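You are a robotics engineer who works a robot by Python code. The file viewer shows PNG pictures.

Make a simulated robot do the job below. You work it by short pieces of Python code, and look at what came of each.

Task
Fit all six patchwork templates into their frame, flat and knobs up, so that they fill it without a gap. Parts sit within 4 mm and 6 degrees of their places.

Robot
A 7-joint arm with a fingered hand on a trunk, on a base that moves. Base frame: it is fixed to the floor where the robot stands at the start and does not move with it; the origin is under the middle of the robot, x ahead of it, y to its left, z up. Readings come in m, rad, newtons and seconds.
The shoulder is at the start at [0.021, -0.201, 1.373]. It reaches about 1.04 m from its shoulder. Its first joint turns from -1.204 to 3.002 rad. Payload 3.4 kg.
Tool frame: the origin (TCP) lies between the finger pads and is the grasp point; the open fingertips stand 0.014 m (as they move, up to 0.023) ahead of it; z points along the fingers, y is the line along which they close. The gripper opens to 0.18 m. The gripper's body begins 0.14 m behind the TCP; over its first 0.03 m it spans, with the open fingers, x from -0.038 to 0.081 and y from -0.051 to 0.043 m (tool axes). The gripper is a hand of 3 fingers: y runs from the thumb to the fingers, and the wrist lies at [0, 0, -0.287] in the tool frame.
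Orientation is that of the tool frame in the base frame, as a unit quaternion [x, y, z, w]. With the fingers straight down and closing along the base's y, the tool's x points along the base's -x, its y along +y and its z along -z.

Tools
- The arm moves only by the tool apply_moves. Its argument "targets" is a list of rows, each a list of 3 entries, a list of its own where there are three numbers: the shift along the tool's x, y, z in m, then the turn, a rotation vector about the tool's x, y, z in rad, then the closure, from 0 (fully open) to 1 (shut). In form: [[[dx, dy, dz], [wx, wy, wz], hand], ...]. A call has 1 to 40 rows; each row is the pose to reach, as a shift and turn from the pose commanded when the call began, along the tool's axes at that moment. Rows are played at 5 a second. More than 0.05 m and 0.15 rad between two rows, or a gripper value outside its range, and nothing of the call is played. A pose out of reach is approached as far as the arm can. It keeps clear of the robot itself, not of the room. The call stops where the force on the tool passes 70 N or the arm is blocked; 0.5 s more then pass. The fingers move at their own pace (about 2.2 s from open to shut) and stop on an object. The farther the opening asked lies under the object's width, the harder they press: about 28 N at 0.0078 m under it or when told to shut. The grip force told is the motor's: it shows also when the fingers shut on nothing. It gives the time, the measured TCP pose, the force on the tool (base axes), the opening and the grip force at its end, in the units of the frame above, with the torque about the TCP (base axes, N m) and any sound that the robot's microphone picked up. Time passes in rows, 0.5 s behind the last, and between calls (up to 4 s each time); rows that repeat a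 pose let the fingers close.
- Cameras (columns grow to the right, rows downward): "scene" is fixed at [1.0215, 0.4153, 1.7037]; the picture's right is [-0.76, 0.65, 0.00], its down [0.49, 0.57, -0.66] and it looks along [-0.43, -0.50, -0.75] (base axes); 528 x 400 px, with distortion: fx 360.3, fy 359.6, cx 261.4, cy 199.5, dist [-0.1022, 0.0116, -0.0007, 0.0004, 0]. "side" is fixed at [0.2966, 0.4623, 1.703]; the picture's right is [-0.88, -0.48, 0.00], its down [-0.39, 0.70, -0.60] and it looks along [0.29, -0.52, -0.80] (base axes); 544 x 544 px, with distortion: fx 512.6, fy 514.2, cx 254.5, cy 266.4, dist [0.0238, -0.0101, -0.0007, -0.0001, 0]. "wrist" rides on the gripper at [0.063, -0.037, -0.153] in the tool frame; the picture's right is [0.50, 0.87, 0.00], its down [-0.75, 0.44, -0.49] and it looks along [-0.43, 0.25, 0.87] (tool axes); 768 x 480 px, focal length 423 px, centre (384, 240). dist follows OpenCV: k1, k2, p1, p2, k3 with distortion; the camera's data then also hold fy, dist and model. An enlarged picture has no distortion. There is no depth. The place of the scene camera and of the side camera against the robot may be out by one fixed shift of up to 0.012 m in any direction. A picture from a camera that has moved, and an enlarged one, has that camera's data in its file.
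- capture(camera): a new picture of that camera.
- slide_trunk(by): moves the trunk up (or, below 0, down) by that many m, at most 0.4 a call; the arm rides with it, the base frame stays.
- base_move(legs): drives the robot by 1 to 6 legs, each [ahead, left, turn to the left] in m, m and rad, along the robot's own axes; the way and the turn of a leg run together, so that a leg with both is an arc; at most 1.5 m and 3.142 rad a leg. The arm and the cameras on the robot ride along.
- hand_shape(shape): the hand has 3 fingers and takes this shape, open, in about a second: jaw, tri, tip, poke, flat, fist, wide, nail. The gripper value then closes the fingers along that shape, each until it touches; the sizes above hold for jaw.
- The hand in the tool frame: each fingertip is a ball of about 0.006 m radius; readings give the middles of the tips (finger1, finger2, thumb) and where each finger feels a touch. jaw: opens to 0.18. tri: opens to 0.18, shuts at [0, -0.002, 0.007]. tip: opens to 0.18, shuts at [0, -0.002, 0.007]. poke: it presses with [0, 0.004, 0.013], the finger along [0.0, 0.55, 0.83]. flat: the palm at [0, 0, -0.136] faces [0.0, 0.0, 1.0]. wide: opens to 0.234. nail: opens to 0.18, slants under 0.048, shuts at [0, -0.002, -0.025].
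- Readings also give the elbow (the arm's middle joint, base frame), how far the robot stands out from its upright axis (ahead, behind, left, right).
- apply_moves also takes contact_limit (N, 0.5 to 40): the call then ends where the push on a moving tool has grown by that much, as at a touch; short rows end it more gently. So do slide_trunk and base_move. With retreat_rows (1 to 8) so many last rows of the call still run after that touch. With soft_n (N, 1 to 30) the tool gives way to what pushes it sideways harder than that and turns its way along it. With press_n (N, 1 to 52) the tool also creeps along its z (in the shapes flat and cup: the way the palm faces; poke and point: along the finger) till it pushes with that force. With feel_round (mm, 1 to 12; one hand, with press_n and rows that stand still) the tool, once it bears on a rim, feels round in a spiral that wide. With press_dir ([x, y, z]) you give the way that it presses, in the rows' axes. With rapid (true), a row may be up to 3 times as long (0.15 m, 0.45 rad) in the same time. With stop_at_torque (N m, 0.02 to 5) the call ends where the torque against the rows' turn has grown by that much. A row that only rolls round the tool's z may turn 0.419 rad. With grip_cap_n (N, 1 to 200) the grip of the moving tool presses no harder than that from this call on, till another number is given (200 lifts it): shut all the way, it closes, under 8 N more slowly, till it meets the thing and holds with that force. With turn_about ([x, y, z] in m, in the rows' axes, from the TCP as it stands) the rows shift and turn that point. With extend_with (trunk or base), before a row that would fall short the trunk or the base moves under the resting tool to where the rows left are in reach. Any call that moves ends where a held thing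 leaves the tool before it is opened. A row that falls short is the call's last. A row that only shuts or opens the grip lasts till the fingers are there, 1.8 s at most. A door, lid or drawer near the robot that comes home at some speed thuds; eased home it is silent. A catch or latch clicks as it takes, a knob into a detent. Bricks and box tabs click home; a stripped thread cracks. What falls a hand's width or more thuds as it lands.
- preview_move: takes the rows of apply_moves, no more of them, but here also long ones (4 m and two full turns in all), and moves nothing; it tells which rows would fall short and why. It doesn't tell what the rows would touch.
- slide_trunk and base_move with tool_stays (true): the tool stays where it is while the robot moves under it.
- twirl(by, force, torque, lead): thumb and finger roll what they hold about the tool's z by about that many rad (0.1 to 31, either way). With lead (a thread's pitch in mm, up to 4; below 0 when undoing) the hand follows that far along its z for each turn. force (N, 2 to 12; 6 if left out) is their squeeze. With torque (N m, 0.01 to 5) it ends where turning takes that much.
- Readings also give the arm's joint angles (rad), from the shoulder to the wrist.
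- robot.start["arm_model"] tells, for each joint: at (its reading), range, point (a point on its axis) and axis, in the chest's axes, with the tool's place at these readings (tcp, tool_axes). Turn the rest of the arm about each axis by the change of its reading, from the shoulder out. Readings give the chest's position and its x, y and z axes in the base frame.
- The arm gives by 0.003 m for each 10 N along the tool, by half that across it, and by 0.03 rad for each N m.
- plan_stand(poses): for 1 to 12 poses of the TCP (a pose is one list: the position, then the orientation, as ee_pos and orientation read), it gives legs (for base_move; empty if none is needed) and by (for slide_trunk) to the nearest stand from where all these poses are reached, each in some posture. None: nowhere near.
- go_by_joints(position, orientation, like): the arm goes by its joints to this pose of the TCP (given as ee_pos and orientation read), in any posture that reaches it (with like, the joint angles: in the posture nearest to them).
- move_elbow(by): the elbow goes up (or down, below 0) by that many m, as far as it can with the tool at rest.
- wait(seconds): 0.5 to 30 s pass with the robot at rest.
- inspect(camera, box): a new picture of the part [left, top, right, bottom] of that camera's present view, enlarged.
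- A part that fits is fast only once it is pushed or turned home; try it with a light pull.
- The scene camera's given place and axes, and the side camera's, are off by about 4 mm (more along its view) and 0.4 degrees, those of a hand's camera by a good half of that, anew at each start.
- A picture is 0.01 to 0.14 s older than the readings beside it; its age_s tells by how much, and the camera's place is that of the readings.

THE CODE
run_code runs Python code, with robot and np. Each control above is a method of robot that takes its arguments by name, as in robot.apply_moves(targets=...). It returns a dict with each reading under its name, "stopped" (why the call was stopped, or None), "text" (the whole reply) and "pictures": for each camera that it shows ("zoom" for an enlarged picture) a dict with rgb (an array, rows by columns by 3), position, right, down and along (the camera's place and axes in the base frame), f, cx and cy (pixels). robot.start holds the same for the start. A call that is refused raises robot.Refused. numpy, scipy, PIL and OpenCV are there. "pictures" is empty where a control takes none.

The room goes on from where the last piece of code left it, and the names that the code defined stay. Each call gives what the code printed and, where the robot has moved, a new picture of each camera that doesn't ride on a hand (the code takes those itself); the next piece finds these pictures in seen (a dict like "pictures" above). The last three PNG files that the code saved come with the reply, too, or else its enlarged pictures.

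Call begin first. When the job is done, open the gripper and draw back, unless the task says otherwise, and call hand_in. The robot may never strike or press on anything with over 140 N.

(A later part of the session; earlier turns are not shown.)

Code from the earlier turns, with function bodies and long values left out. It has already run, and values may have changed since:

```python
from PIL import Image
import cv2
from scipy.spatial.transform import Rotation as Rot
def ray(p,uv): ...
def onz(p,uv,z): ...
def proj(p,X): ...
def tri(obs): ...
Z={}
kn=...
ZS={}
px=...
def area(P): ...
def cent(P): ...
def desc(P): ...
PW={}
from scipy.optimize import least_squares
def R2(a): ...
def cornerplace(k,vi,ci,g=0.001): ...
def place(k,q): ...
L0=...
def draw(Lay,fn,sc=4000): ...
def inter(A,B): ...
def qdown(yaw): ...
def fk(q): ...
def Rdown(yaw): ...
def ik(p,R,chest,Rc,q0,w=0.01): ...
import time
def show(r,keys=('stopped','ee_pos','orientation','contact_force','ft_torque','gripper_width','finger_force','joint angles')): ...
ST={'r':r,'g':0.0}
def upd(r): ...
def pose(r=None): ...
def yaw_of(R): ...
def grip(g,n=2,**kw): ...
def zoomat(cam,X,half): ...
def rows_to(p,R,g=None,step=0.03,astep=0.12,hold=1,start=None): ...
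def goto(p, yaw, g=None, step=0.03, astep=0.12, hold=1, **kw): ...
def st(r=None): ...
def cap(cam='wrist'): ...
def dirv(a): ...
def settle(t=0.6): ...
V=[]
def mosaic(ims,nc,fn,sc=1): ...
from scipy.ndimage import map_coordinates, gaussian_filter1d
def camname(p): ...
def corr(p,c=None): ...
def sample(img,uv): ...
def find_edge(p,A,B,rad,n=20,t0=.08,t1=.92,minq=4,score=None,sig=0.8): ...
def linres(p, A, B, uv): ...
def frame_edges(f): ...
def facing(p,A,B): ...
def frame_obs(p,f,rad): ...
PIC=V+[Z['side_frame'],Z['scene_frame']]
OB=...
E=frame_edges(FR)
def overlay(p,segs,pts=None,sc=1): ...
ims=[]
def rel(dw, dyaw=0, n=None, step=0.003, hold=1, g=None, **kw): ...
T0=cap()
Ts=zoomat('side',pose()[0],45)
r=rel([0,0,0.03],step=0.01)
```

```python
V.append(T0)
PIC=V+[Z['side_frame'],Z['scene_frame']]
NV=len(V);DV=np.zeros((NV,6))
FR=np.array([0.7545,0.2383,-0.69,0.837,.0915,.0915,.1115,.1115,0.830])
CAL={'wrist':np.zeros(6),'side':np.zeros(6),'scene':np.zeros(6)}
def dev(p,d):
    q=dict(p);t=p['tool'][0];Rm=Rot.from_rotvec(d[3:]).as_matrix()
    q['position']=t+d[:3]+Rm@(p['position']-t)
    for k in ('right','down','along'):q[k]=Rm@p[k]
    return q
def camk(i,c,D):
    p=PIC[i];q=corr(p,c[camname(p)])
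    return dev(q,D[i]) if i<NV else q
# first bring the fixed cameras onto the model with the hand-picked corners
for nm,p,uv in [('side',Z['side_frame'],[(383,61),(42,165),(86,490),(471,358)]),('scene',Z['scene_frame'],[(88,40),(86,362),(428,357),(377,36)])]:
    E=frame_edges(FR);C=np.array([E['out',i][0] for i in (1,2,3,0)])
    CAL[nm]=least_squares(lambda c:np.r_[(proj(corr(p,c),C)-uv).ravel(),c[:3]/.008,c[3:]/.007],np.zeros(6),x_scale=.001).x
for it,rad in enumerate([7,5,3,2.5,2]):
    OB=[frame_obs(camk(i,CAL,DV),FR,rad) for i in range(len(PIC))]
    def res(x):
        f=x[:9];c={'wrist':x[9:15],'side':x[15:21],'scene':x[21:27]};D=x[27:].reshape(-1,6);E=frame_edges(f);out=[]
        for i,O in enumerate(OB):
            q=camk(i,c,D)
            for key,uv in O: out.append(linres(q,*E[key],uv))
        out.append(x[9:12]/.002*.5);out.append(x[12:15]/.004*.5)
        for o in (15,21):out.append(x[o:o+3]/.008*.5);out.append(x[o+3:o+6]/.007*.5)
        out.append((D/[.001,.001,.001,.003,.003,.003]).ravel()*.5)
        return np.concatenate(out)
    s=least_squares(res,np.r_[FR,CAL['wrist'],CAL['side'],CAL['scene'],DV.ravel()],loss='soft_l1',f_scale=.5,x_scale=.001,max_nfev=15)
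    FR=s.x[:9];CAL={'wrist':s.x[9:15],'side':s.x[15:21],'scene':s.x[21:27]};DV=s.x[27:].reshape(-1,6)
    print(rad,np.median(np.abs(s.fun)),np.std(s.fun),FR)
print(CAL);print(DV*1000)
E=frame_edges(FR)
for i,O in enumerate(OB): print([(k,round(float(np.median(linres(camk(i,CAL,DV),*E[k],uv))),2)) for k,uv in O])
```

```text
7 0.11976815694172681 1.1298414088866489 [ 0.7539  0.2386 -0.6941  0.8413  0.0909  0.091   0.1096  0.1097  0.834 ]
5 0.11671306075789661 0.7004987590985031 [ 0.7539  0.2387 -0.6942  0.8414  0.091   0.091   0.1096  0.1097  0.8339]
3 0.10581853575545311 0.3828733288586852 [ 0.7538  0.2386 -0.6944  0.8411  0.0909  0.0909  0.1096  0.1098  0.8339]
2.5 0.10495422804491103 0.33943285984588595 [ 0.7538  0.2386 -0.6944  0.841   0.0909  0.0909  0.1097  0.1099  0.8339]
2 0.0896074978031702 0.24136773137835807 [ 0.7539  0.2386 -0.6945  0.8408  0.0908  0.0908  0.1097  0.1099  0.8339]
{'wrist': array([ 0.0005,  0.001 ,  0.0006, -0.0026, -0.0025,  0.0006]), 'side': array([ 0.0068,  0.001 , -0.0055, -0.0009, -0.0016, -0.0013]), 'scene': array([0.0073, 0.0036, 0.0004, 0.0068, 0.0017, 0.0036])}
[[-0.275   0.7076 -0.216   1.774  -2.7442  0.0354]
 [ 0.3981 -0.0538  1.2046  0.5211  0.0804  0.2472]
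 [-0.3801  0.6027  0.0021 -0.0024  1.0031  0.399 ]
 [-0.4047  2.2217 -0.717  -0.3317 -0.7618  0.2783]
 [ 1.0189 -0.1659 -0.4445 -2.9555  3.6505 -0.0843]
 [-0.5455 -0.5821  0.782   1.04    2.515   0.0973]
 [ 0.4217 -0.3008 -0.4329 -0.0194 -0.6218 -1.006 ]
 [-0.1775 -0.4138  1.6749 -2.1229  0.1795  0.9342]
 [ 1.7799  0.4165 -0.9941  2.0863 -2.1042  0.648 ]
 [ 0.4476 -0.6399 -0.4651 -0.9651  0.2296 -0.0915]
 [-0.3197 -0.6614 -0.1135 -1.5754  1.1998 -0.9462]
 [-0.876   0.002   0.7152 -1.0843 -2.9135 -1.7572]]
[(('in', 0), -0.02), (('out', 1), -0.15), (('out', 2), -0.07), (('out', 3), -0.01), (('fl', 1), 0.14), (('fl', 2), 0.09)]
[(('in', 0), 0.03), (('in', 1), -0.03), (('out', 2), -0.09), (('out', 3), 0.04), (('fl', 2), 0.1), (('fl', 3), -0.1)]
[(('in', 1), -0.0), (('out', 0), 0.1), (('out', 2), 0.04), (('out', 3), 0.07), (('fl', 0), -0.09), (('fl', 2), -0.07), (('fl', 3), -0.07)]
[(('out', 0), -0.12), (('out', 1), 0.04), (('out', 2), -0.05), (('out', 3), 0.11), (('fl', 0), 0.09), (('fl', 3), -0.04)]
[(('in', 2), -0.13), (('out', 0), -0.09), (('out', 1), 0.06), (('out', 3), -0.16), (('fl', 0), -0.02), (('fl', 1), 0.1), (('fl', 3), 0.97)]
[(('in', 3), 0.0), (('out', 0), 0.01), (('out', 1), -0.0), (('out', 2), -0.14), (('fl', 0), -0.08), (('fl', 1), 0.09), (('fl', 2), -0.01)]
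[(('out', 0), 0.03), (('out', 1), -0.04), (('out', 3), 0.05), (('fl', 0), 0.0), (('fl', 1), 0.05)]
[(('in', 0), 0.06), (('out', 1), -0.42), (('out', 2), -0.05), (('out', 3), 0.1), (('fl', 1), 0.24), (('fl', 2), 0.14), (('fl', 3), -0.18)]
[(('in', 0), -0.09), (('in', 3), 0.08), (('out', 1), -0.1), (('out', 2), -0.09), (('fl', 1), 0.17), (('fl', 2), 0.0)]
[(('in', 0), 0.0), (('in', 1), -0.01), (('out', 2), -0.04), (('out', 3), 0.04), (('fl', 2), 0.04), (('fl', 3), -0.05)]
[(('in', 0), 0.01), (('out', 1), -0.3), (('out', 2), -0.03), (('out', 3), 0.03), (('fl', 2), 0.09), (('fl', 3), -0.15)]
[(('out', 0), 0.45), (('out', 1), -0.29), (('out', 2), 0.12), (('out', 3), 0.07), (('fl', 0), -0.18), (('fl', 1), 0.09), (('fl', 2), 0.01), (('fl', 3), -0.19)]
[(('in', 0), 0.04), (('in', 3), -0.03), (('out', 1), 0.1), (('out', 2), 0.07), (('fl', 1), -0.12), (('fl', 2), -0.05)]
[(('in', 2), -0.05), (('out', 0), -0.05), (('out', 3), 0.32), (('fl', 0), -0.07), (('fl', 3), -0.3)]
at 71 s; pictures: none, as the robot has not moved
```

```python
def locate(p,rads=(8,4,2,2)):
    # refine a wrist view's pose on the frame's edges
    d=np.zeros(6);q0=corr(p);E=frame_edges(FR)
    for rad in rads:
        O=frame_obs(dev(q0,d),FR,rad)
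        f=lambda d:np.concatenate([linres(dev(q0,d),*E[k],uv) for k,uv in O]+[d/[.0015,.0015,.0015,.003,.003,.003]*.5])
        s=least_squares(f,d,loss='cauchy',f_scale=.4,x_scale=.001);d=s.x
    return dev(q0,d),d,np.median(np.abs(s.fun))
goto([0.756,0.21,0.89],1.0,g=0.3);settle(1)
c=np.zeros(3);base=None
for dw in [(0,0,0),(.001,0,0),(.001,0,0),(0,.001,0),(0,.001,0),(-.002,0,0),(0,-.002,0),(0,0,-.005),(0,0,-.005),(0,0,-.005),(0,0,.015)]:
    rel(dw);settle(.5);c+=dw;p=cap();q,d,e=locate(p);pr=pose()[0];pv=pr+d[:3]
    if base is None: base=(pr,pv)
    print('cmd',c*1000,'read',((pr-base[0])*1000).round(1),'seen',((pv-base[1])*1000).round(1),'rot',(d[3:]*1000).round(1),round(e,2),ST['r']['chest position'])
```

```text
cmd [0. 0. 0.] read [0. 0. 0.] seen [0. 0. 0.] rot [-0.3  0.9  0.9] 0.11 [0.0591, -0.042, 1.256]
cmd [1. 0. 0.] read [0.  0.  0.1] seen [ 0.1 -0.   0.1] rot [-0.2  1.1  0.8] 0.12 [0.0591, -0.042, 1.256]
cmd [2. 0. 0.] read [ 3.4 -0.1  0.5] seen [4.3 1.1 0.9] rot [0.1 0.5 0.4] 0.1 [0.0592, -0.042, 1.256]
cmd [2. 1. 0.] read [ 2.5  2.  -0.4] seen [ 2.4  2.6 -0.4] rot [0.4 0.  0. ] 0.1 [0.0592, -0.042, 1.256]
cmd [2. 2. 0.] read [ 2.5  2.  -0.3] seen [ 2.3  2.6 -0.3] rot [ 0.5 -0.8 -0.5] 0.09 [0.0592, -0.042, 1.256]
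cmd [0. 2. 0.] read [ 0.4  3.1 -1.7] seen [ 0.9  4.6 -1.2] rot [0.5 0.5 0.4] 0.11 [0.0592, -0.0419, 1.256]
cmd [0. 0. 0.] read [-0.6 -0.5 -1.8] seen [-1.1  1.  -1.2] rot [ 0.8 -3.  -2.3] 0.09 [0.0591, -0.042, 1.256]
cmd [ 0.  0. -5.] read [-1.4 -0.5 -6.2] seen [-0.8  0.1 -6.1] rot [-0.2 -3.  -2.1] 0.08 [0.0591, -0.042, 1.256]
cmd [  0.   0. -10.] read [  0.6  -0.2 -10.8] seen [  1.8   0.3 -10.9] rot [-0.5  0.1 -0.6] 0.11 [0.0591, -0.042, 1.256]
cmd [  0.   0. -15.] read [  0.9   0.4 -16. ] seen [  0.5   0.9 -16.3] rot [ 0.7 -2.1 -1.7] 0.1 [0.0591, -0.042, 1.256]
cmd [0. 0. 0.] read [ 0.3  1.7 -0.7] seen [ 0.9  2.8 -1.4] rot [-0.8  0.4 -0.3] 0.11 [0.0591, -0.042, 1.256]
at 87 s; pictures: scene, side
```

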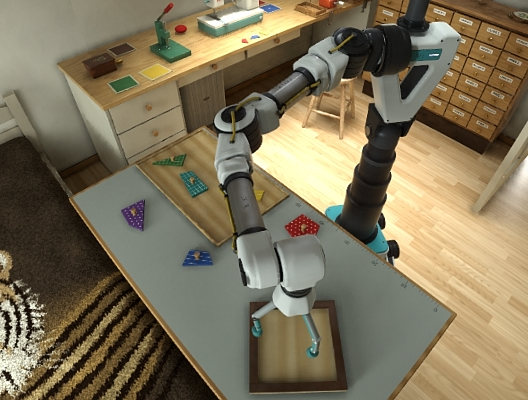

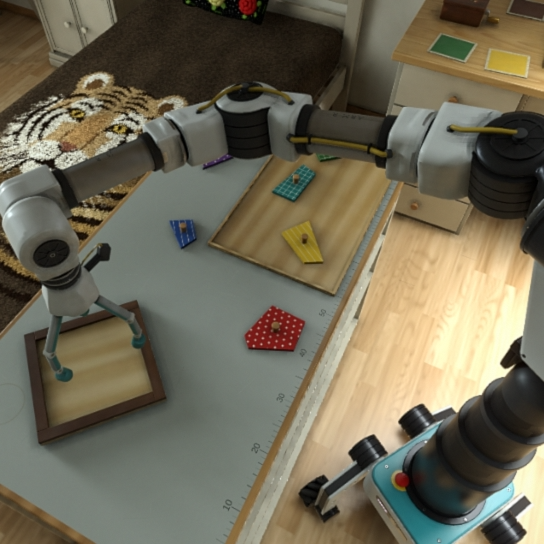

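```python
for k in range(4):
    ph=FR[2]+k*np.pi/2
    print(k,{n:round(float((L0[n][2]+ph+np.pi)%(2*np.pi)-np.pi),2) for n in L0})
goto([0.74,0.18,0.94],1.0,g=0.0)
PV={k:[] for k in PW}
for k,yaws in [('red',[1.6,3.4]),('blue',[2.8,1.0]),('purple',[0.2,-1.2]),('green',[-1.0,1.0]),('teal',[1.2,-0.6]),('yellow',[0.0,1.8])]:
    for yaw in yaws:
        xy=cent(PW[k])-0.035*dirv(yaw+.524)+[-.005,0]
        pv=robot.preview_move(targets=rows_to(np.r_[xy,0.92],Rdown(yaw),step=.2,astep=.5,hold=0))
        if 'short' in pv['text'] and 'no row' not in pv['text'].lower(): print(k,yaw,pv['text'])
        goto(np.r_[xy,0.92],yaw);settle();print(k,end=' ');st();PV[k].append(cap())
mosaic([v['rgb'] for k in PV for v in PV[k]],4,'a.png',.5)
```

```text
0 {'teal': 0.93, 'yellow': -1.69, 'purple': 0.96, 'green': 0.12, 'blue': -1.41, 'red': 0.6}
1 {'teal': 2.5, 'yellow': -0.12, 'purple': 2.53, 'green': 1.69, 'blue': 0.16, 'red': 2.17}
2 {'teal': -2.21, 'yellow': 1.45, 'purple': -2.18, 'green': -3.02, 'blue': 1.73, 'red': -2.54}
3 {'teal': -0.64, 'yellow': 3.02, 'purple': -0.61, 'green': -1.45, 'blue': -2.99, 'red': -0.97}
red p [ 0.5162 -0.0254  0.9205] yaw 1.5991 tilt [-0.0028 -0.    ] F [-0.6, -1.2, -0.1] T [0.0, 0.0, 0.01] w 0.1783 ff 0.0 q [ 1.1   1.81 -1.29  2.3  -1.62  1.34  1.51] 
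red p [0.5198 0.031  0.9207] yaw -2.8787 tilt [-0.0062  0.0012] F [0.6, 0.7, 0.1] T [-0.02, -0.01, 0.02] w 0.1783 ff 0.0 q [ 1.03  1.63 -1.16  2.22 -1.64  1.43 -0.2 ] 
blue p [ 0.8275 -0.1139  0.9231] yaw 2.7958 tilt [ 0.0079 -0.0014] F [0.1, -0.6, 0.0] T [-0.01, -0.03, -0.04] w 0.1783 ff 0.1 q [ 1.    1.73 -1.2   1.32 -1.44  1.37 -0.6 ] 
blue p [ 0.7914 -0.1598  0.9181] yaw 1.0016 tilt [-0.007  -0.0038] F [0.2, 0.1, -0.5] T [0.01, 0.01, 0.01] w 0.1783 ff 0.1 q [ 0.89  1.89 -1.24  1.46 -1.32  1.25  1.16] 
purple p [ 0.826  -0.4107  0.9201] yaw 0.1983 tilt [0.004  0.0004] F [0.1, 0.9, 0.0] T [0.02, -0.03, -0.01] w 0.1783 ff 0.1 q [ 0.98  2.04 -1.66  1.04 -0.97  1.17  1.27] 
purple p [ 0.8276 -0.362   0.9216] yaw -1.1982 tilt [-0.0033  0.0023] F [-0.3, 0.7, 0.5] T [-0.01, 0.02, -0.01] w 0.1783 ff 0.1 q [ 0.75  2.03 -1.54  1.14 -0.88  1.09  2.75] 
green p [ 0.5968 -0.5051  0.9183] yaw -1.0016 tilt [0.0081 0.0024] F [1.0, 0.3, 0.2] T [0.0, 0.02, 0.03] w 0.1783 ff 0.0 q [ 1.02  2.57 -1.95  1.62 -0.99  0.9   2.34] 
green p [ 0.6327 -0.5491  0.9183] yaw 1.0033 tilt [-0.0045 -0.0002] F [0.5, 0.4, -0.1] T [-0.01, 0.0, 0.01] w 0.1783 ff 0.3 q [ 1.3   2.54 -1.85  1.37 -1.22  1.19  0.33] 
teal p [ 0.6435 -0.4097  0.9234] yaw 1.2010 tilt [-0.0017 -0.0011] F [0.5, 0.3, -0.1] T [-0.02, 0.01, -0.05] w 0.1783 ff 0.0 q [ 1.21  2.48 -1.73  1.69 -1.3   1.14  0.53] 
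teal p [ 0.6033 -0.3717  0.9187] yaw -0.6049 tilt [-0.0007  0.0044] F [0.7, -0.3, 0.1] T [0.0, 0.01, 0.01] w 0.1783 ff 0.0 q [ 0.94  2.52 -1.77  1.88 -1.15  0.88  2.37] 
yellow p [ 0.5106 -0.2362  0.9175] yaw 0.0020 tilt [ 0.002 -0.006] F [0.4, 0.4, -0.1] T [0.02, 0.0, -0.04] w 0.1783 ff 0.0 q [ 0.85  2.5  -1.59  2.32 -1.43  0.82  2.36] 
yellow p [ 0.5646 -0.2454  0.9206] yaw 1.8034 tilt [-0.0044  0.0009] F [0.8, 0.0, 0.2] T [0.02, 0.01, -0.03] w 0.1783 ff 0.0 q [ 1.04  2.43 -1.59  2.16 -1.42  1.02  0.48]
at 137 s; pictures: scene, side, a.png
```

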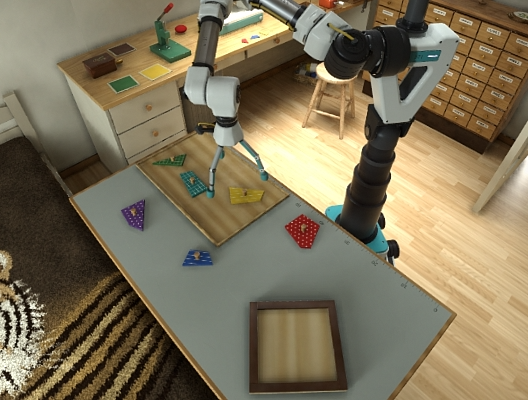

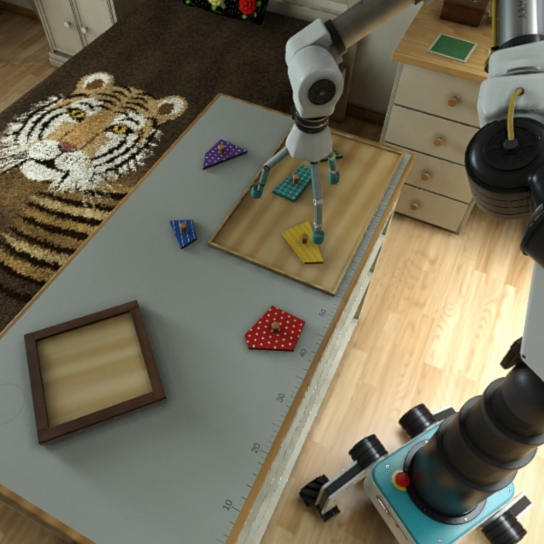

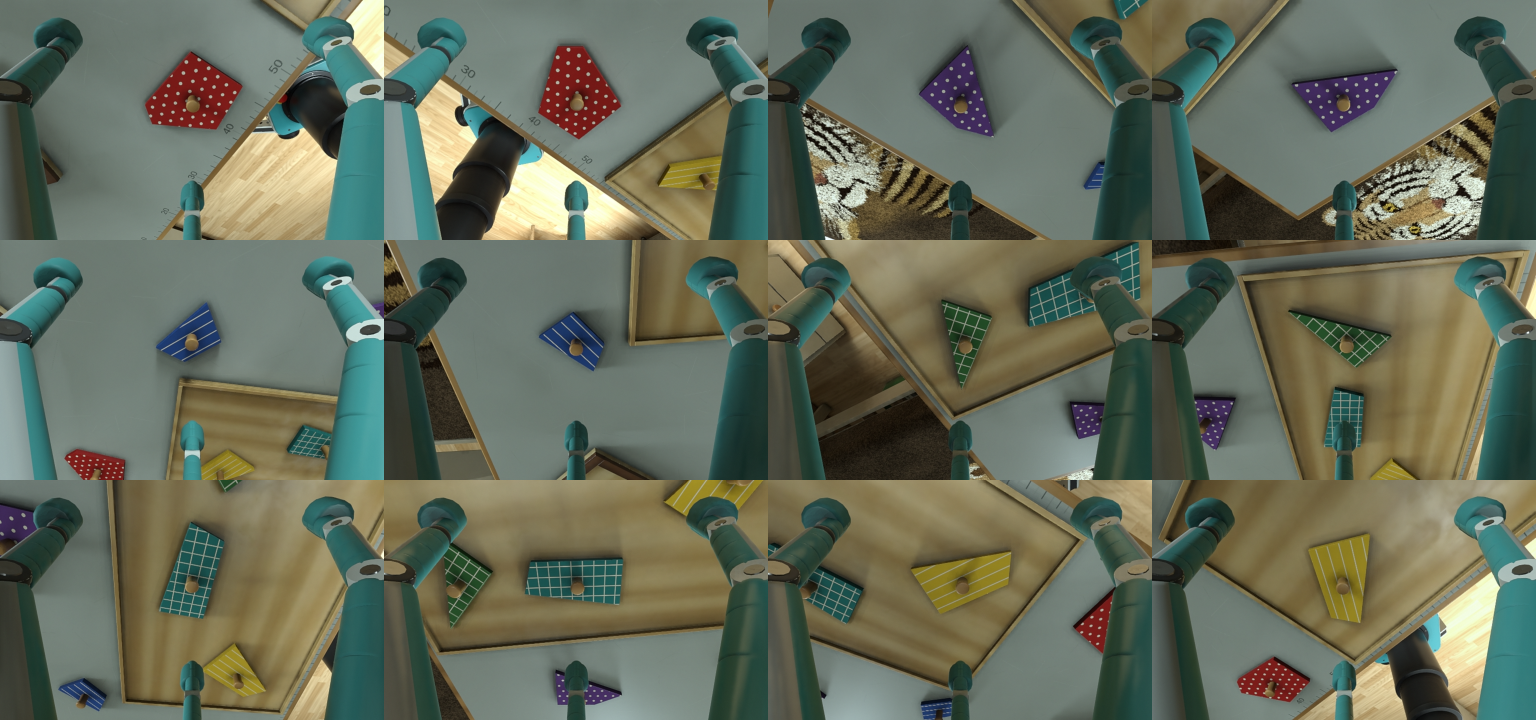

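```python
def topcol(p,P3):
    if 'fl' not in p: p['fl']=p['rgb'].astype(np.float32)
    c=P3.mean(0);rs=np.random.RandomState(0);w=rs.dirichlet(np.ones(len(P3))*.7,300);X=c+(w@P3-c)*.85
    return np.median(sample(p['fl'],proj(p,X)),0)
def chroma(c): return c/(np.linalg.norm(c,axis=-1,keepdims=True)+8)
def piece_obs(p,P3,th,rad,c0=None,dens=0.003,bottom=True,minq=3):
    """P3: top vertices CCW. returns [(edge index, 'top'/'bot', uv)]"""
    c0=topcol(p,P3) if c0 is None else c0
    if 'fl' not in p: p['fl']=p['rgb'].astype(np.float32)
    O=[];n=len(P3);cc=proj(p,P3.mean(0))[0];dz=np.array([0,0,th])
    for i in range(n):
        A,B=P3[i],P3[(i+1)%n];fa=facing(p,A,B)
        a,b=proj(p,np.array([A,B]));t=(b-a);nr=np.array([-t[1],t[0]]);nr/=np.linalg.norm(nr);sg=np.sign(nr@((a+b)/2-cc))
        sep=abs((proj(p,(A+B)/2-dz)[0]-proj(p,(A+B)/2)[0])@nr)
        def sc_top(pr,s):
            d=np.linalg.norm(pr-c0,axis=1);g=gaussian_filter1d(d,3.2,order=1)*4*sg
            inner=np.roll(d,int(8*sg));ok=inner<0.3*np.linalg.norm(c0)+6
            # white pattern lines are not edges
            outer=np.roll(pr,int(-4*sg),0)
            return g*np.clip(1.5-inner/(0.25*np.linalg.norm(c0)+5),0,1)
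        m=max(6,int(np.linalg.norm(B-A)/dens))
        if fa<0 or sep<0.5 or sep>2.5:
            o=find_edge(p,A,B,min(rad,max(sep*.6,2)) if fa>0 and sep>2.5 and rad<6 else rad,n=m,score=sc_top,minq=minq,t0=.05,t1=.95)
            if len(o)>2:O.append((i,'top',np.array([x[1] for x in o]),fa))
        if bottom and fa>0 and sep>2.5:
            o=find_edge(p,A-dz,B-dz,min(rad,max(sep*.5,2)),n=m,minq=minq)
            if len(o)>2:O.append((i,'bot',np.array([x[1] for x in o]),fa))
    return O
def P3of(P,z): return np.c_[P,np.full(len(P),z)]
def pres(p,P3,th,O):
    n=len(P3);out=[np.zeros(0)]
    for i,kind,uv,fa in O:
        dz=np.array([0,0,th if kind=='bot' else 0]);out.append(linres(p,P3[i]-dz,P3[(i+1)%n]-dz,uv))
    return np.concatenate(out)
ZT={'table':0.8355,'tray':0.840};TH=0.006
lev={k:('table' if k in('red','purple','blue') else 'tray') for k in PW}
PW2={}
for k in px:
    P=onz(corr(ZS[k]),px[k],ZT[lev[k]])[:,:2]
    PW2[k]=P if area(P)>0 else P[::-1]
PD={k:np.zeros((2,6)) for k in PW}
ims=[]
for k in PW:
    for j,p in enumerate(PV[k]):
        d=np.zeros(6);P3=P3of(PW2[k],ZT[lev[k]])
        for rad in (12,7,4,2.5):
            O=piece_obs(dev(corr(p),d),P3,TH,rad,bottom=False)
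            s=least_squares(lambda d:np.r_[pres(dev(corr(p),d),P3,TH,O),d/[.003,.003,.003,.003,.003,.003]*.5],d,loss='cauchy',f_scale=max(.4,rad/5),x_scale=.001);d=s.x
        PD[k][j]=d;print(k,j,(d*1000).round(1),np.median(np.abs(s.fun)).round(2))
        q=dev(corr(p),d);im=overlay(q,[(P3[i],P3[(i+1)%len(P3)]) for i in range(len(P3))],np.vstack([o[2] for o in O]),1.5)
        ims.append(im[60:500,380:800])
mosaic(ims,4,'a.png')
```

```text
red 0 [-0.7  4.   2.9  0.8 -0.3  1.4] 0.07
red 1 [-2.1  3.   2.2  0.1 -0.2  3.2] 0.05
purple 0 [-4.6  4.9  5.6 -2.8 -0.3 -7.8] 0.13
purple 1 [-3.5  4.1  3.3  1.  -1.3 -4.4] 0.2
blue 0 [-13.2  -2.5 -13.2  -0.9  -0.2  -2.1] 0.09
blue 1 [-4.   8.3 -4.1 -0.7 -0.3  0.6] 0.11
green 0 [-0.7  5.6  4.1 -0.2 -0.8 -5. ] 0.14
green 1 [-2.4  1.3 14.9 -0.3  0.8 -5.2] 0.1
teal 0 [-1.1  4.1  1.3  0.  -0.7  0.4] 0.14
teal 1 [ 1.6  3.4  1.4  9.  20.2  0.5] 0.22
yellow 0 [-0.5  4.1 -0.7 12.9 -1.9 -0.1] 0.19
yellow 1 [-0.4  4.6  1.4  0.6 -1.3 -1.5] 0.1
at 137 s; pictures: a.png
```

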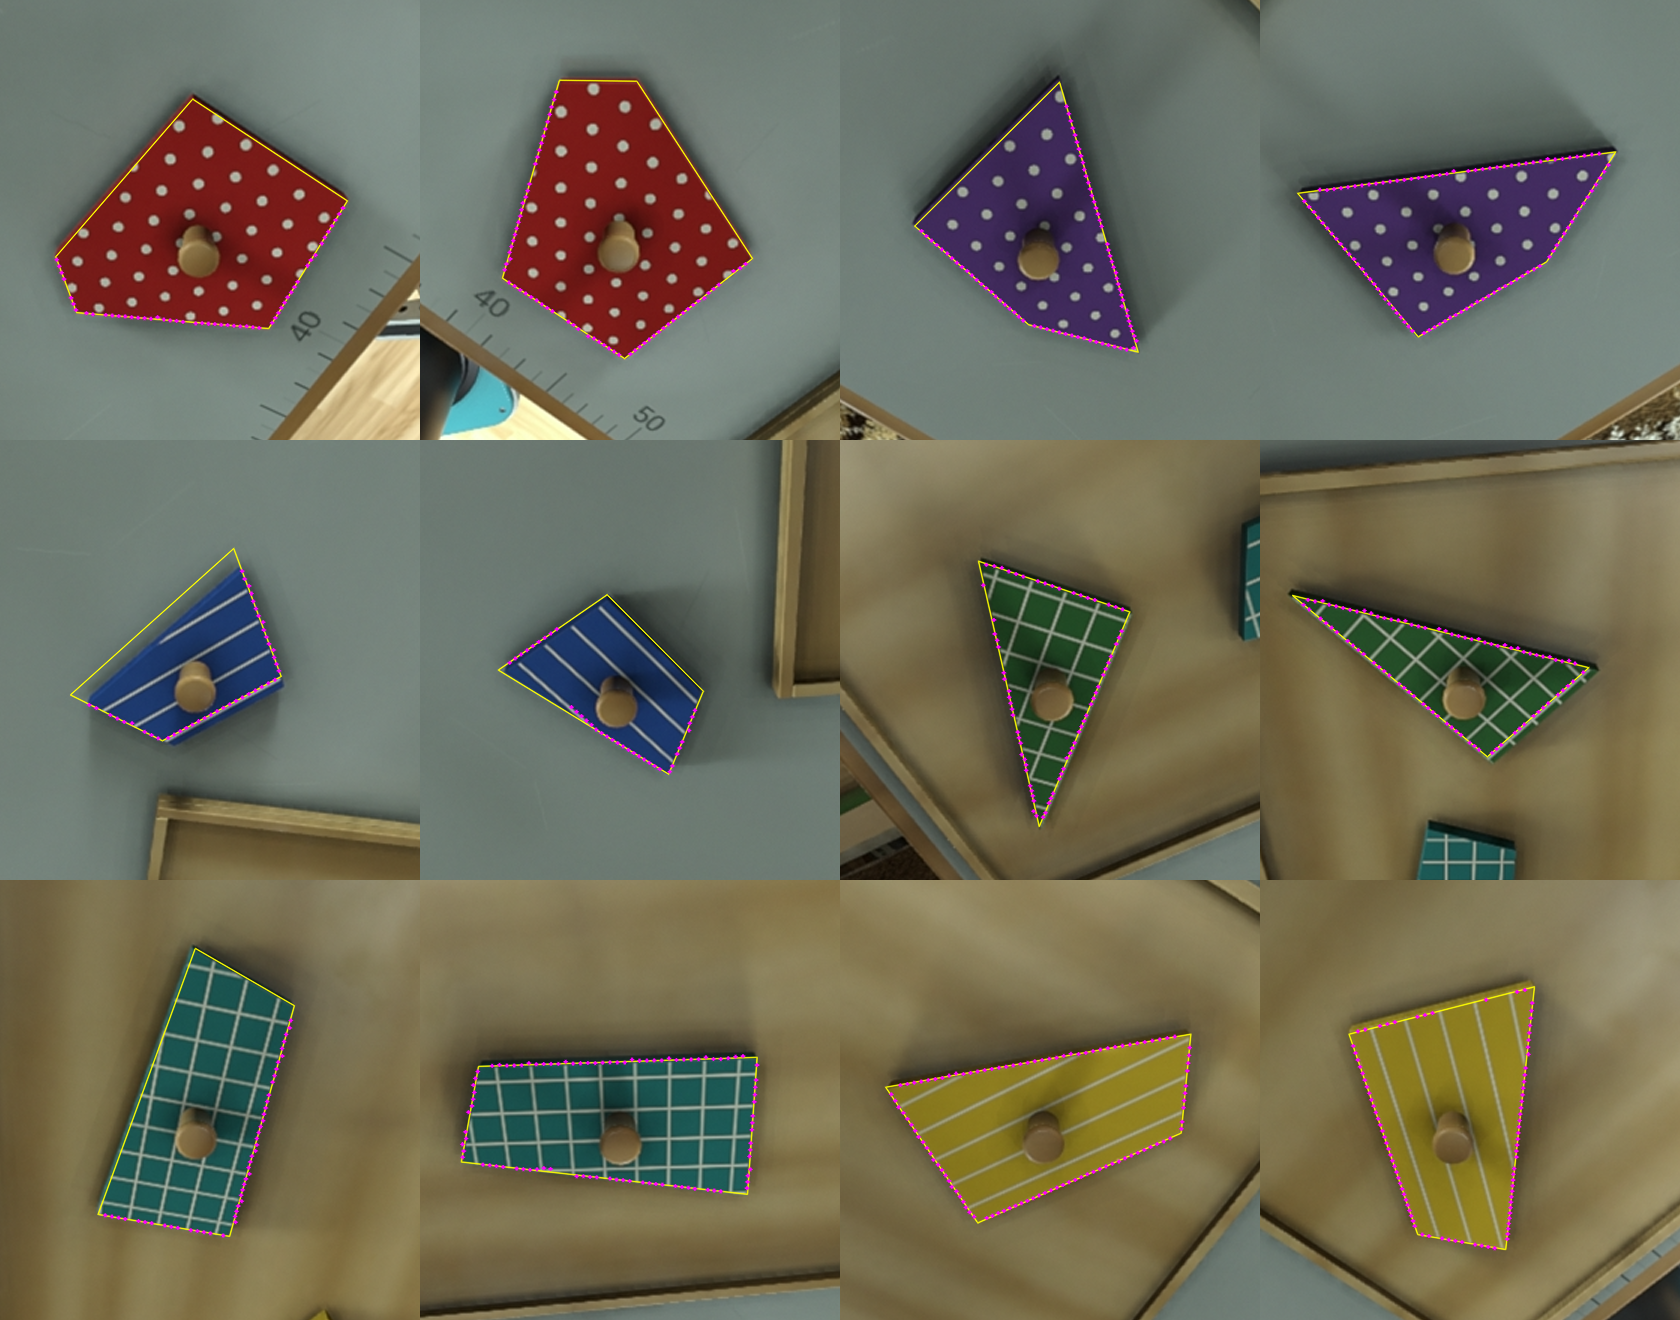

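```python
def clean(p,X):
    # image with thin bright pattern removed (opening on brightness, about 5 mm wide)
    if 'cl' in p: return p['cl']
    ppm=p['f']/np.linalg.norm(p['position']-X)/1000
    img=p['rgb'];k=int(5.5*ppm)//2*2+1
    mn=img.min(2);op=cv2.morphologyEx(cv2.GaussianBlur(mn,(3,3),0),cv2.MORPH_OPEN,cv2.getStructuringElement(cv2.MORPH_ELLIPSE,(k,k)))
    m=(mn.astype(int)-op>22).astype(np.uint8)
    p['cl']=cv2.dilate(m,np.ones((3,3),np.uint8)).astype(np.float32);return p['cl']
_po=piece_obs
def piece_obs(p,P3,th,rad,c0=None,dens=0.002,bottom=True,minq=3):
    O=_po(p,P3,th,rad,c0,dens,bottom,minq);m=clean(p,P3.mean(0));out=[]
    for i,kind,uv,fa in O:
        ok=map_coordinates(m,[uv[:,1],uv[:,0]],order=1)<.3
        if ok.sum()>2: out.append((i,kind,uv[ok],fa))
    return out
ZT={'table':0.8325,'tray':0.838}
for k in px:
    P=onz(corr(ZS[k]),px[k],ZT[lev[k]]+.002)[:,:2]+[.001,-.004]
    PW2[k]=P if area(P)>0 else P[::-1]
PIC=V+[Z['side_frame'],Z['scene_frame']]
PVl=[(k,p) for k in PW for p in PV[k]]
PD=np.zeros((12,6))
for j,(k,p) in enumerate(PVl):
    d=np.zeros(6);P3=P3of(PW2[k],ZT[lev[k]])
    for rad in (7,4,2.5):
        O=piece_obs(dev(corr(p),d),P3,TH,rad)
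        s=least_squares(lambda d:np.r_[pres(dev(corr(p),d),P3,TH,O),d/[.001,.001,.001,.002,.002,.002]],d,loss='soft_l1',f_scale=max(.4,rad/5),x_scale=.001);d=s.x
    PD[j]=d;print(k,j,(d*1000).round(1),np.median(np.abs(s.fun)).round(2))
# side camera: line it up with the pieces and the frame
sv=[(k,ZS[k],np.array(px[k],float)) for k in PW]
def f(c):
    out=[c[:3]/.01,c[3:]/.01]
    for k,p,uv in sv:
        q=proj(corr(p,c),P3of(PW2[k],ZT[lev[k]]));out.append((q-(uv if np.linalg.norm(q-uv)<np.linalg.norm(q-uv[::-1]) else uv[::-1])).ravel()*.3)
    q=corr(Z['side_frame'],c);E=frame_edges(FR)
    out+= [linres(q,*E[key],uv) for key,uv in OB[-2]]
    return np.concatenate(out)
s=least_squares(f,CAL['side'],x_scale=.001);print(s.x,np.abs(s.fun).max());cs0=s.x
```

```text
red 0 [ 0.5 -0.5 -0.1 -0.  -0.3  0.3] 0.08
red 1 [-0.4 -1.4 -0.2  0.1  0.2  1.3] 0.08
purple 2 [-2.4  0.3  1.7 -0.5 -0.1 -5.6] 0.15
purple 3 [-1.6 -0.9 -0.1 -0.  -0.4 -4.7] 0.23
blue 4 [-1.  -0.9 -0.6 -0.8 -0.1 -1.1] 0.28
blue 5 [-1.9 -0.7 -0.3 -0.5 -0.1  1.5] 0.23
green 6 [ 0.7  1.  -0.   0.2 -0.4 -3.2] 0.24
green 7 [ 0.9  1.3  0.8  0.7  0.1 -3.2] 0.19
teal 8 [ 0.1 -0.2 -0.1 -0.2 -0.2 -0. ] 0.14
teal 9 [ 1.8  0.4 -2.4  0.6  1.  -0.5] 0.34
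yellow 10 [ 0.5  1.  -2.3  1.9 -0.7 -0.9] 0.19
yellow 11 [ 0.8  0.5 -0.4  0.1 -0.3 -1.6] 0.09
[ 0.0024 -0.0026 -0.0084 -0.003   0.003  -0.0049] 1.6087965762657233
at 137 s; pictures: none, as the robot has not moved
```

```python
t0=time.time()
CAL['side']=cs0.copy()
# scene camera from knob/corner picks
scpts={'red':('scene_red',[(160,172),(264,100),(367,169),(314,296),(254,293)])}
def f(c):
    out=[c[:3]/.01,c[3:]/.01]
    for k,o in kn.items():
        out.append((proj(corr(Z[o[1][0]],c),np.r_[cent(PW2[k]),ZT[lev[k]]+.02])[0]-o[1][1])*.5)
    q=corr(Z['scene_frame'],c);E=frame_edges(FR)
    out+= [linres(q,*E[key],uv) for key,uv in OB[-1]]
    return np.concatenate(out)
s=least_squares(f,CAL['scene'],x_scale=.001);print(s.x,np.abs(s.fun).max());CAL['scene']=s.x
names=list(PW);nv=[len(PW2[k]) for k in names];off=np.r_[0,np.cumsum(nv)*2]
FX=[(k,ZS[k]) for k in names]+[(k,Z['scene_red' if k=='red' else 'scene_tray']) for k in names]
def pack(): return np.r_[FR,CAL['wrist'],CAL['side'],CAL['scene'],ZT['table'],ZT['tray'],TH,np.concatenate([PW2[k].ravel() for k in names]),DV.ravel(),PD.ravel()]
def unpack(x):
    c={'wrist':x[9:15],'side':x[15:21],'scene':x[21:27]};z={'table':x[27],'tray':x[28]}
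    P={k:x[30+off[i]:30+off[i+1]].reshape(-1,2) for i,k in enumerate(names)};o=30+off[-1]
    return x[:9],c,z,x[29],P,x[o:o+NV*6].reshape(-1,6),x[o+NV*6:].reshape(-1,6)
x=pack();o0=30+off[-1]
for rad in (3,2,1.5):
    FR,CAL,ZT,TH,PW2,DV,PD=unpack(x)
    blocks=[]
    for i,p in enumerate(PIC):
        O=frame_obs(camk(i,CAL,DV),FR,max(rad,2));ci={'wrist':9,'side':15,'scene':21}[camname(p)]
        def fn(x,i=i,O=O):
            f,c,z,th,P,D,PD_=unpack(x);q=camk(i,c,D);E=frame_edges(f);return np.concatenate([linres(q,*E[k],uv) for k,uv in O])
        blocks.append((fn,list(range(9))+list(range(ci,ci+6))+(list(range(o0+6*i,o0+6*i+6)) if i<NV else [])))
    for j,(k,p) in enumerate(PVl+FX):
        cn=camname(p);ci={'wrist':9,'side':15,'scene':21}[cn];q=corr(p);q=dev(q,PD[j]) if j<12 else q
        O=piece_obs(q,P3of(PW2[k],ZT[lev[k]]),TH,rad*(1.3 if cn=='side' else 1),dens=.003)
        def fn(x,j=j,k=k,p=p,O=O,cn=cn):
            f,c,z,th,P,D,PD_=unpack(x);q=corr(p,c[cn]);q=dev(q,PD_[j]) if j<12 else q
            return pres(q,P3of(P[k],z[lev[k]]),th,O)
        ki=names.index(k)
        blocks.append((fn,list(range(ci,ci+6))+[27,28,29]+list(range(30+off[ki],30+off[ki+1]))+(list(range(o0+6*NV+6*j,o0+6*NV+6*j+6)) if j<12 else [])))
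    pw=np.zeros(len(x));pw[9:15]=[1/.002]*3+[1/.004]*3;pw[15:27]=([1/.008]*3+[1/.007]*3)*2;pw[o0:]=np.tile([1/.0008]*3+[1/.002]*3,NV+12);pw*=.7
    for gn in range(5):
        H=np.diag(pw**2);g=pw**2*x;allr=[]
        for fn,idx in blocks:
            r0=fn(x);J=np.zeros((len(r0),len(idx)))
            for a,ii in enumerate(idx):
                x2=x.copy();x2[ii]+=1e-6;J[:,a]=(fn(x2)-r0)/1e-6
            w=1/(1+(r0/.4)**2);H[np.ix_(idx,idx)]+=J.T@(J*w[:,None]);g[idx]+=J.T@(w*r0);allr.append(r0)
        x=x-np.linalg.solve(H+np.eye(len(x))*1e2,g)
    print(rad,np.median(np.abs(np.concatenate(allr))),x[:9],x[27:30],time.time()-t0)
FR,CAL,ZT,TH,PW2,DV,PD=unpack(x)
print(CAL);print([round(float(np.median(np.abs(a))),2) for a in allr]);print(np.std(np.vstack([DV,PD]),0)*1000)
for k in names: L,a=desc(PW2[k]);print(k,L.round(1),a.round(1),cent(PW2[k]))
```

```text
[0.0066 0.0012 0.0003 0.0045 0.0022 0.0032] 1.1649126802693672
3 0.10522224332257854 [ 0.754   0.2386 -0.6925  0.8397  0.0909  0.0909  0.1099  0.11    0.8327] [0.8306 0.8369 0.0074] 6.7025227546691895
2 0.10917825082071833 [ 0.754   0.2385 -0.6926  0.8396  0.0909  0.0909  0.11    0.1101  0.8328] [0.8305 0.8369 0.0074] 13.70689606666565
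1.5 0.10211668193394598 [ 0.7539  0.2385 -0.6926  0.8397  0.0908  0.0908  0.11    0.11    0.8329] [0.8305 0.8369 0.0074] 20.51108717918396
{'wrist': array([-0.    ,  0.0008,  0.001 , -0.0021, -0.0011, -0.0011]), 'side': array([ 0.0053, -0.0016, -0.0074, -0.0026,  0.0004, -0.0043]), 'scene': array([ 0.0059, -0.0004,  0.0021,  0.0017,  0.0023,  0.0014])}
[0.11, 0.06, 0.06, 0.08, 0.09, 0.08, 0.09, 0.1, 0.12, 0.03, 0.1, 0.2, 0.09, 0.24, 0.07, 0.06, 0.1, 0.07, 0.41, 0.07, 0.16, 0.1, 0.06, 0.1, 0.1, 0.06, 0.09, 0.12, 0.31, 0.08, 0.08, 0.1, 0.08, 0.26, 0.43, 0.43, 0.12, 0.3]
[0.5511 0.5313 0.5519 0.7199 0.6358 0.4292]
red [29.3 86.  67.7 74.6 86.9] [124.7 109.  109.3  97.7  99.3] [0.4938 0.0054]
purple [ 53.8 127.6  82.6  67.5] [151.   55.3  63.8  90. ] [ 0.8529 -0.3858]
blue [42.2 55.4 52.5 85.6] [ 71.  119.   99.2  70.7] [ 0.7918 -0.1201]
green [ 61.2 125.7 109.9] [89.9 61.  29.1] [ 0.6294 -0.5157]
teal [ 60.8 107.4  43.2 121.7] [ 80.7  90.1 107.   82.2] [ 0.6375 -0.3742]
yellow [ 95.4  40.9 118.7  71. ] [ 90.1 116.3  80.6  73.1] [ 0.5397 -0.2177]
at 137 s; pictures: none, as the robot has not moved
```

```python
from scipy.optimize import minimize
SH={k:PW2[k]-cent(PW2[k]) for k in names};S=FR[4]+FR[5]
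def sepdist(A,B):
    best=-1
    for P,Q in ((A,B),(B,A)):
        e=np.roll(P,-1,0)-P;n=np.c_[e[:,1],-e[:,0]];n/=np.linalg.norm(n,axis=1)[:,None]
        best=max(best,(np.einsum('ij,ikj->ik',n,Q[None]-P[:,None])).min(1).max())
    return best
def gaps(k,q,others):
    P=place(k,q);g={'W':P[:,0].min()+S/2,'E':S/2-P[:,0].max(),'S':P[:,1].min()+S/2,'N':S/2-P[:,1].max()}
    for o,qo in others.items():
        if o!=k:g[o]=sepdist(P,place(o,qo))
    return g
def gstr(g,lim=.008): return ' '.join(f'{a}:{b*1000:.2f}' for a,b in g.items() if b<lim)
LT={'teal':cornerplace('teal',1,0,.0003),'yellow':cornerplace('yellow',0,1,.0003),'purple':cornerplace('purple',3,2,.0003),'green':cornerplace('green',0,3,.0003)}
def maxclear(k,q0,others,fix=None):
    f=lambda u:-min(gaps(k,q0+u*[.001,.001,.01],others).values())*1000
    best=min((minimize(f,np.random.RandomState(i).randn(3)*.7,method='Nelder-Mead',options=dict(xatol=.01,fatol=.003)) for i in range(4)),key=lambda s:s.fun)
    return q0+best.x*[.001,.001,.01]
P=SH['blue'];e=P[2]-P[1];a=-np.pi/2-np.arctan2(e[1],e[0]);qb=np.r_[np.array([-S/2+.0003,0])-R2(a)@((P[1]+P[2])/2),a]
ys=np.arange(-.004,.004,.0001);qb[1]+=ys[np.argmax([min(gaps('blue',qb+[0,y,0],LT)[o] for o in('green','teal')) for y in ys])];LT['blue']=qb
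LT['red']=maxclear('red',L0['red'],LT)
for k in LT: print(k,LT[k],gstr(gaps(k,LT[k],LT)))
draw(LT,'lay.png')
def piece3(k,u):
    # u = x,y,z(top),yaw,rx,ry
    R=Rot.from_rotvec([u[4],u[5],0]).as_matrix()
    return np.c_[SH[k]@R2(u[3]).T,np.zeros(len(SH[k]))]@R.T+u[:3]
def fitpiece(k,cams,u0,sig,rads=(.004,.002,.001,.0007),bottom=True):
    u=np.array(u0,float);u0=u.copy();sig=np.array(sig)
    for rm in rads:
        OO=[];W=[]
        for q in cams:
            ppm=q['f']/np.linalg.norm(q['position']-u[:3]);W.append(ppm)
            OO.append(piece_obs(q,piece3(k,u),TH,max(1.5,rm*ppm),bottom=bottom))
        f=lambda u:np.concatenate([pres(q,piece3(k,u),TH,O)/w*2000 for q,O,w in zip(cams,OO,W)]+[(u-u0)/sig*.5])
        s=least_squares(f,u,loss='soft_l1' if rm>.0015 else 'cauchy',f_scale=max(.35,rm*300),x_scale=[.001,.001,.001,.02,.02,.02]);u=s.x
    info=[(sum(len(o[2]) for o in O),round(float(np.median(np.abs(pres(q,piece3(k,u),TH,O)))/w*1000),2) if O else None) for q,O,w in zip(cams,OO,W)]
    return u,OO,info
def segs(P3): return [(P3[i],P3[(i+1)%len(P3)]) for i in range(len(P3))]
U={k:np.r_[cent(PW2[k]),ZT[lev[k]],0,0,0] for k in names}
k='green';ypick=0.9
goto(np.r_[U[k][:2],0.93],ypick,g=0.8);goto(np.r_[U[k][:2],U[k][2]+.045],ypick);settle();st()
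w=cap();u,OO,info=fitpiece(k,[corr(w)],U[k],[.003,.003,.0005,.02,.001,.001]);print(u,info,'off',(u[:2]-pose()[0][:2])*1000)
Image.fromarray(overlay(corr(w),segs(piece3(k,u)),np.vstack([o[2] for o in OO[0]]),1.5)).save('w.png')
```

```text
teal [-0.037  -0.0641  1.6219] W:0.24 S:0.30 yellow:2.37 blue:1.64 red:2.30
yellow [ 0.0618 -0.0431 -1.001 ] E:0.30 S:0.22 teal:2.37 purple:2.70 red:2.11
purple [0.0488 0.0586 1.6508] E:0.30 N:0.30 yellow:2.70 green:1.62 red:2.22
green [-0.0539  0.0701  7.0828] W:0.30 N:0.30 purple:1.62 blue:1.72 red:2.11
blue [-0.0666  0.0014 -0.7297] W:0.30 teal:1.64 green:1.72 red:2.11
red [-0.0027  0.0065  1.2941] teal:2.30 yellow:2.11 purple:2.22 green:2.11 blue:2.11
p [ 0.6294 -0.5144  0.8814] yaw 0.8960 tilt [0. 0.] F [-0.6, 1.0, -0.5] T [0.02, -0.02, 0.02] w 0.0364 ff 0.2 q [ 1.21  2.49 -1.96  1.48 -1.14  1.01  0.5 ] 
[ 0.6278 -0.5124  0.8296 -0.0024 -0.     -0.    ] [(106, 0.04)] off [-1.6056  2.0099]
at 142 s; pictures: scene, side, lay.png, w.png
```

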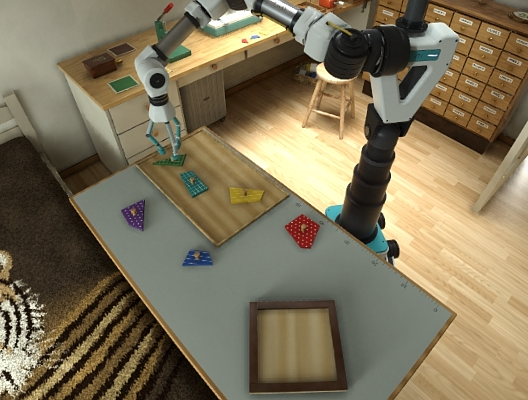

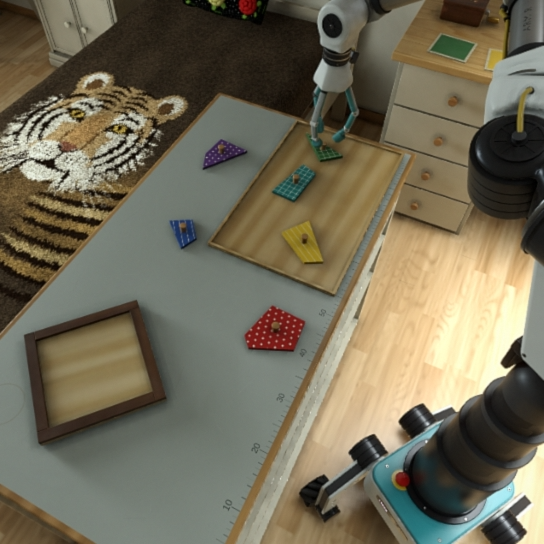

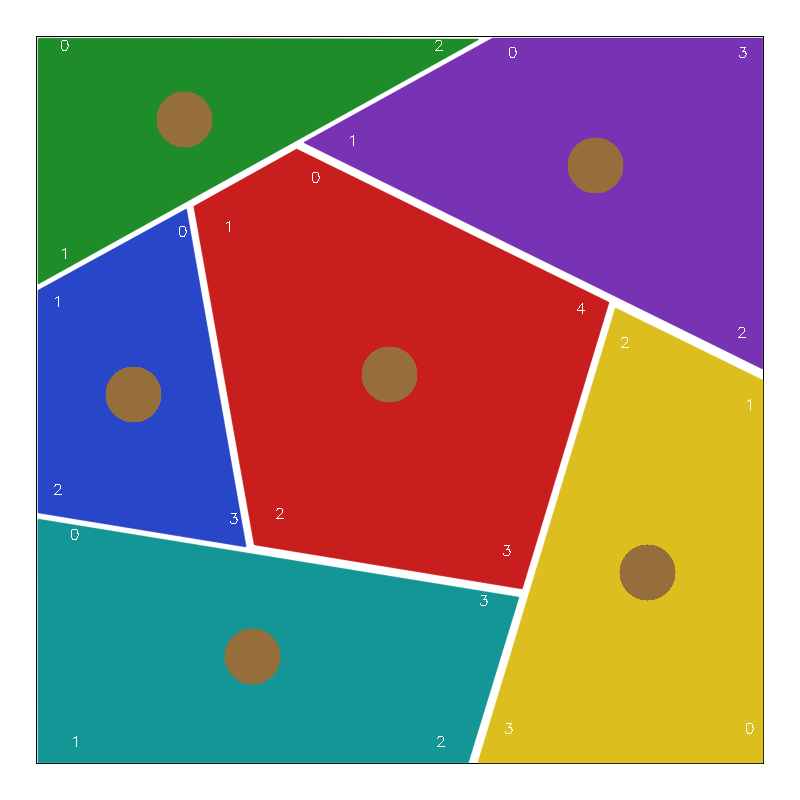

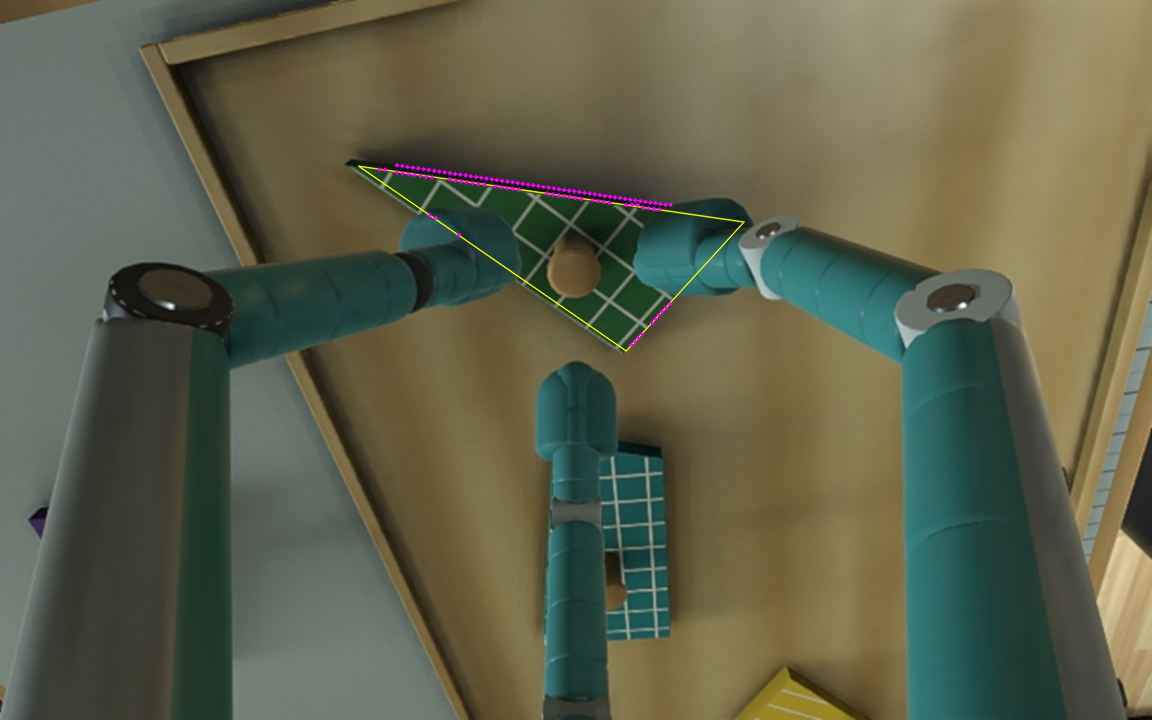

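```python
def descend_pick(k,h=.0165):
    p=pose()[0];tgt=np.r_[U[k][:2],U[k][2]+h]
    d=tgt-p;rel(d*[1,1,0]+[0,0,d[2]+.008],step=.006);settle(.5)
    d=tgt-pose()[0]
    r=rel(d*[.6,.6,1],step=.002,contact_limit=4);settle(.5);st(r);print('off',(pose()[0]-tgt)*1000)
def wz(box): 
    q=robot.inspect(camera='wrist',box=box)['pictures']['zoom'];q['tool']=pose();return q
descend_pick('green')
a=wz([264,110,504,260]);b=zoomat('side',pose()[0],45);c=zoomat('scene',pose()[0],44)
mosaic([a['rgb'],b['rgb'],c['rgb']],2,'a.png')
```

```text
p [ 0.6296 -0.5174  0.8521] yaw 0.8960 tilt [0. 0.] F [-0.2, -0.7, -0.7] T [-0.05, 0.0, 0.01] w 0.0364 ff 0.1 q [ 1.26  2.46 -2.01  1.44 -1.16  0.98  0.5 ] 
off [ 0.0605 -1.7448 -1.4196]
at 145 s; pictures: scene, side, a.png
```

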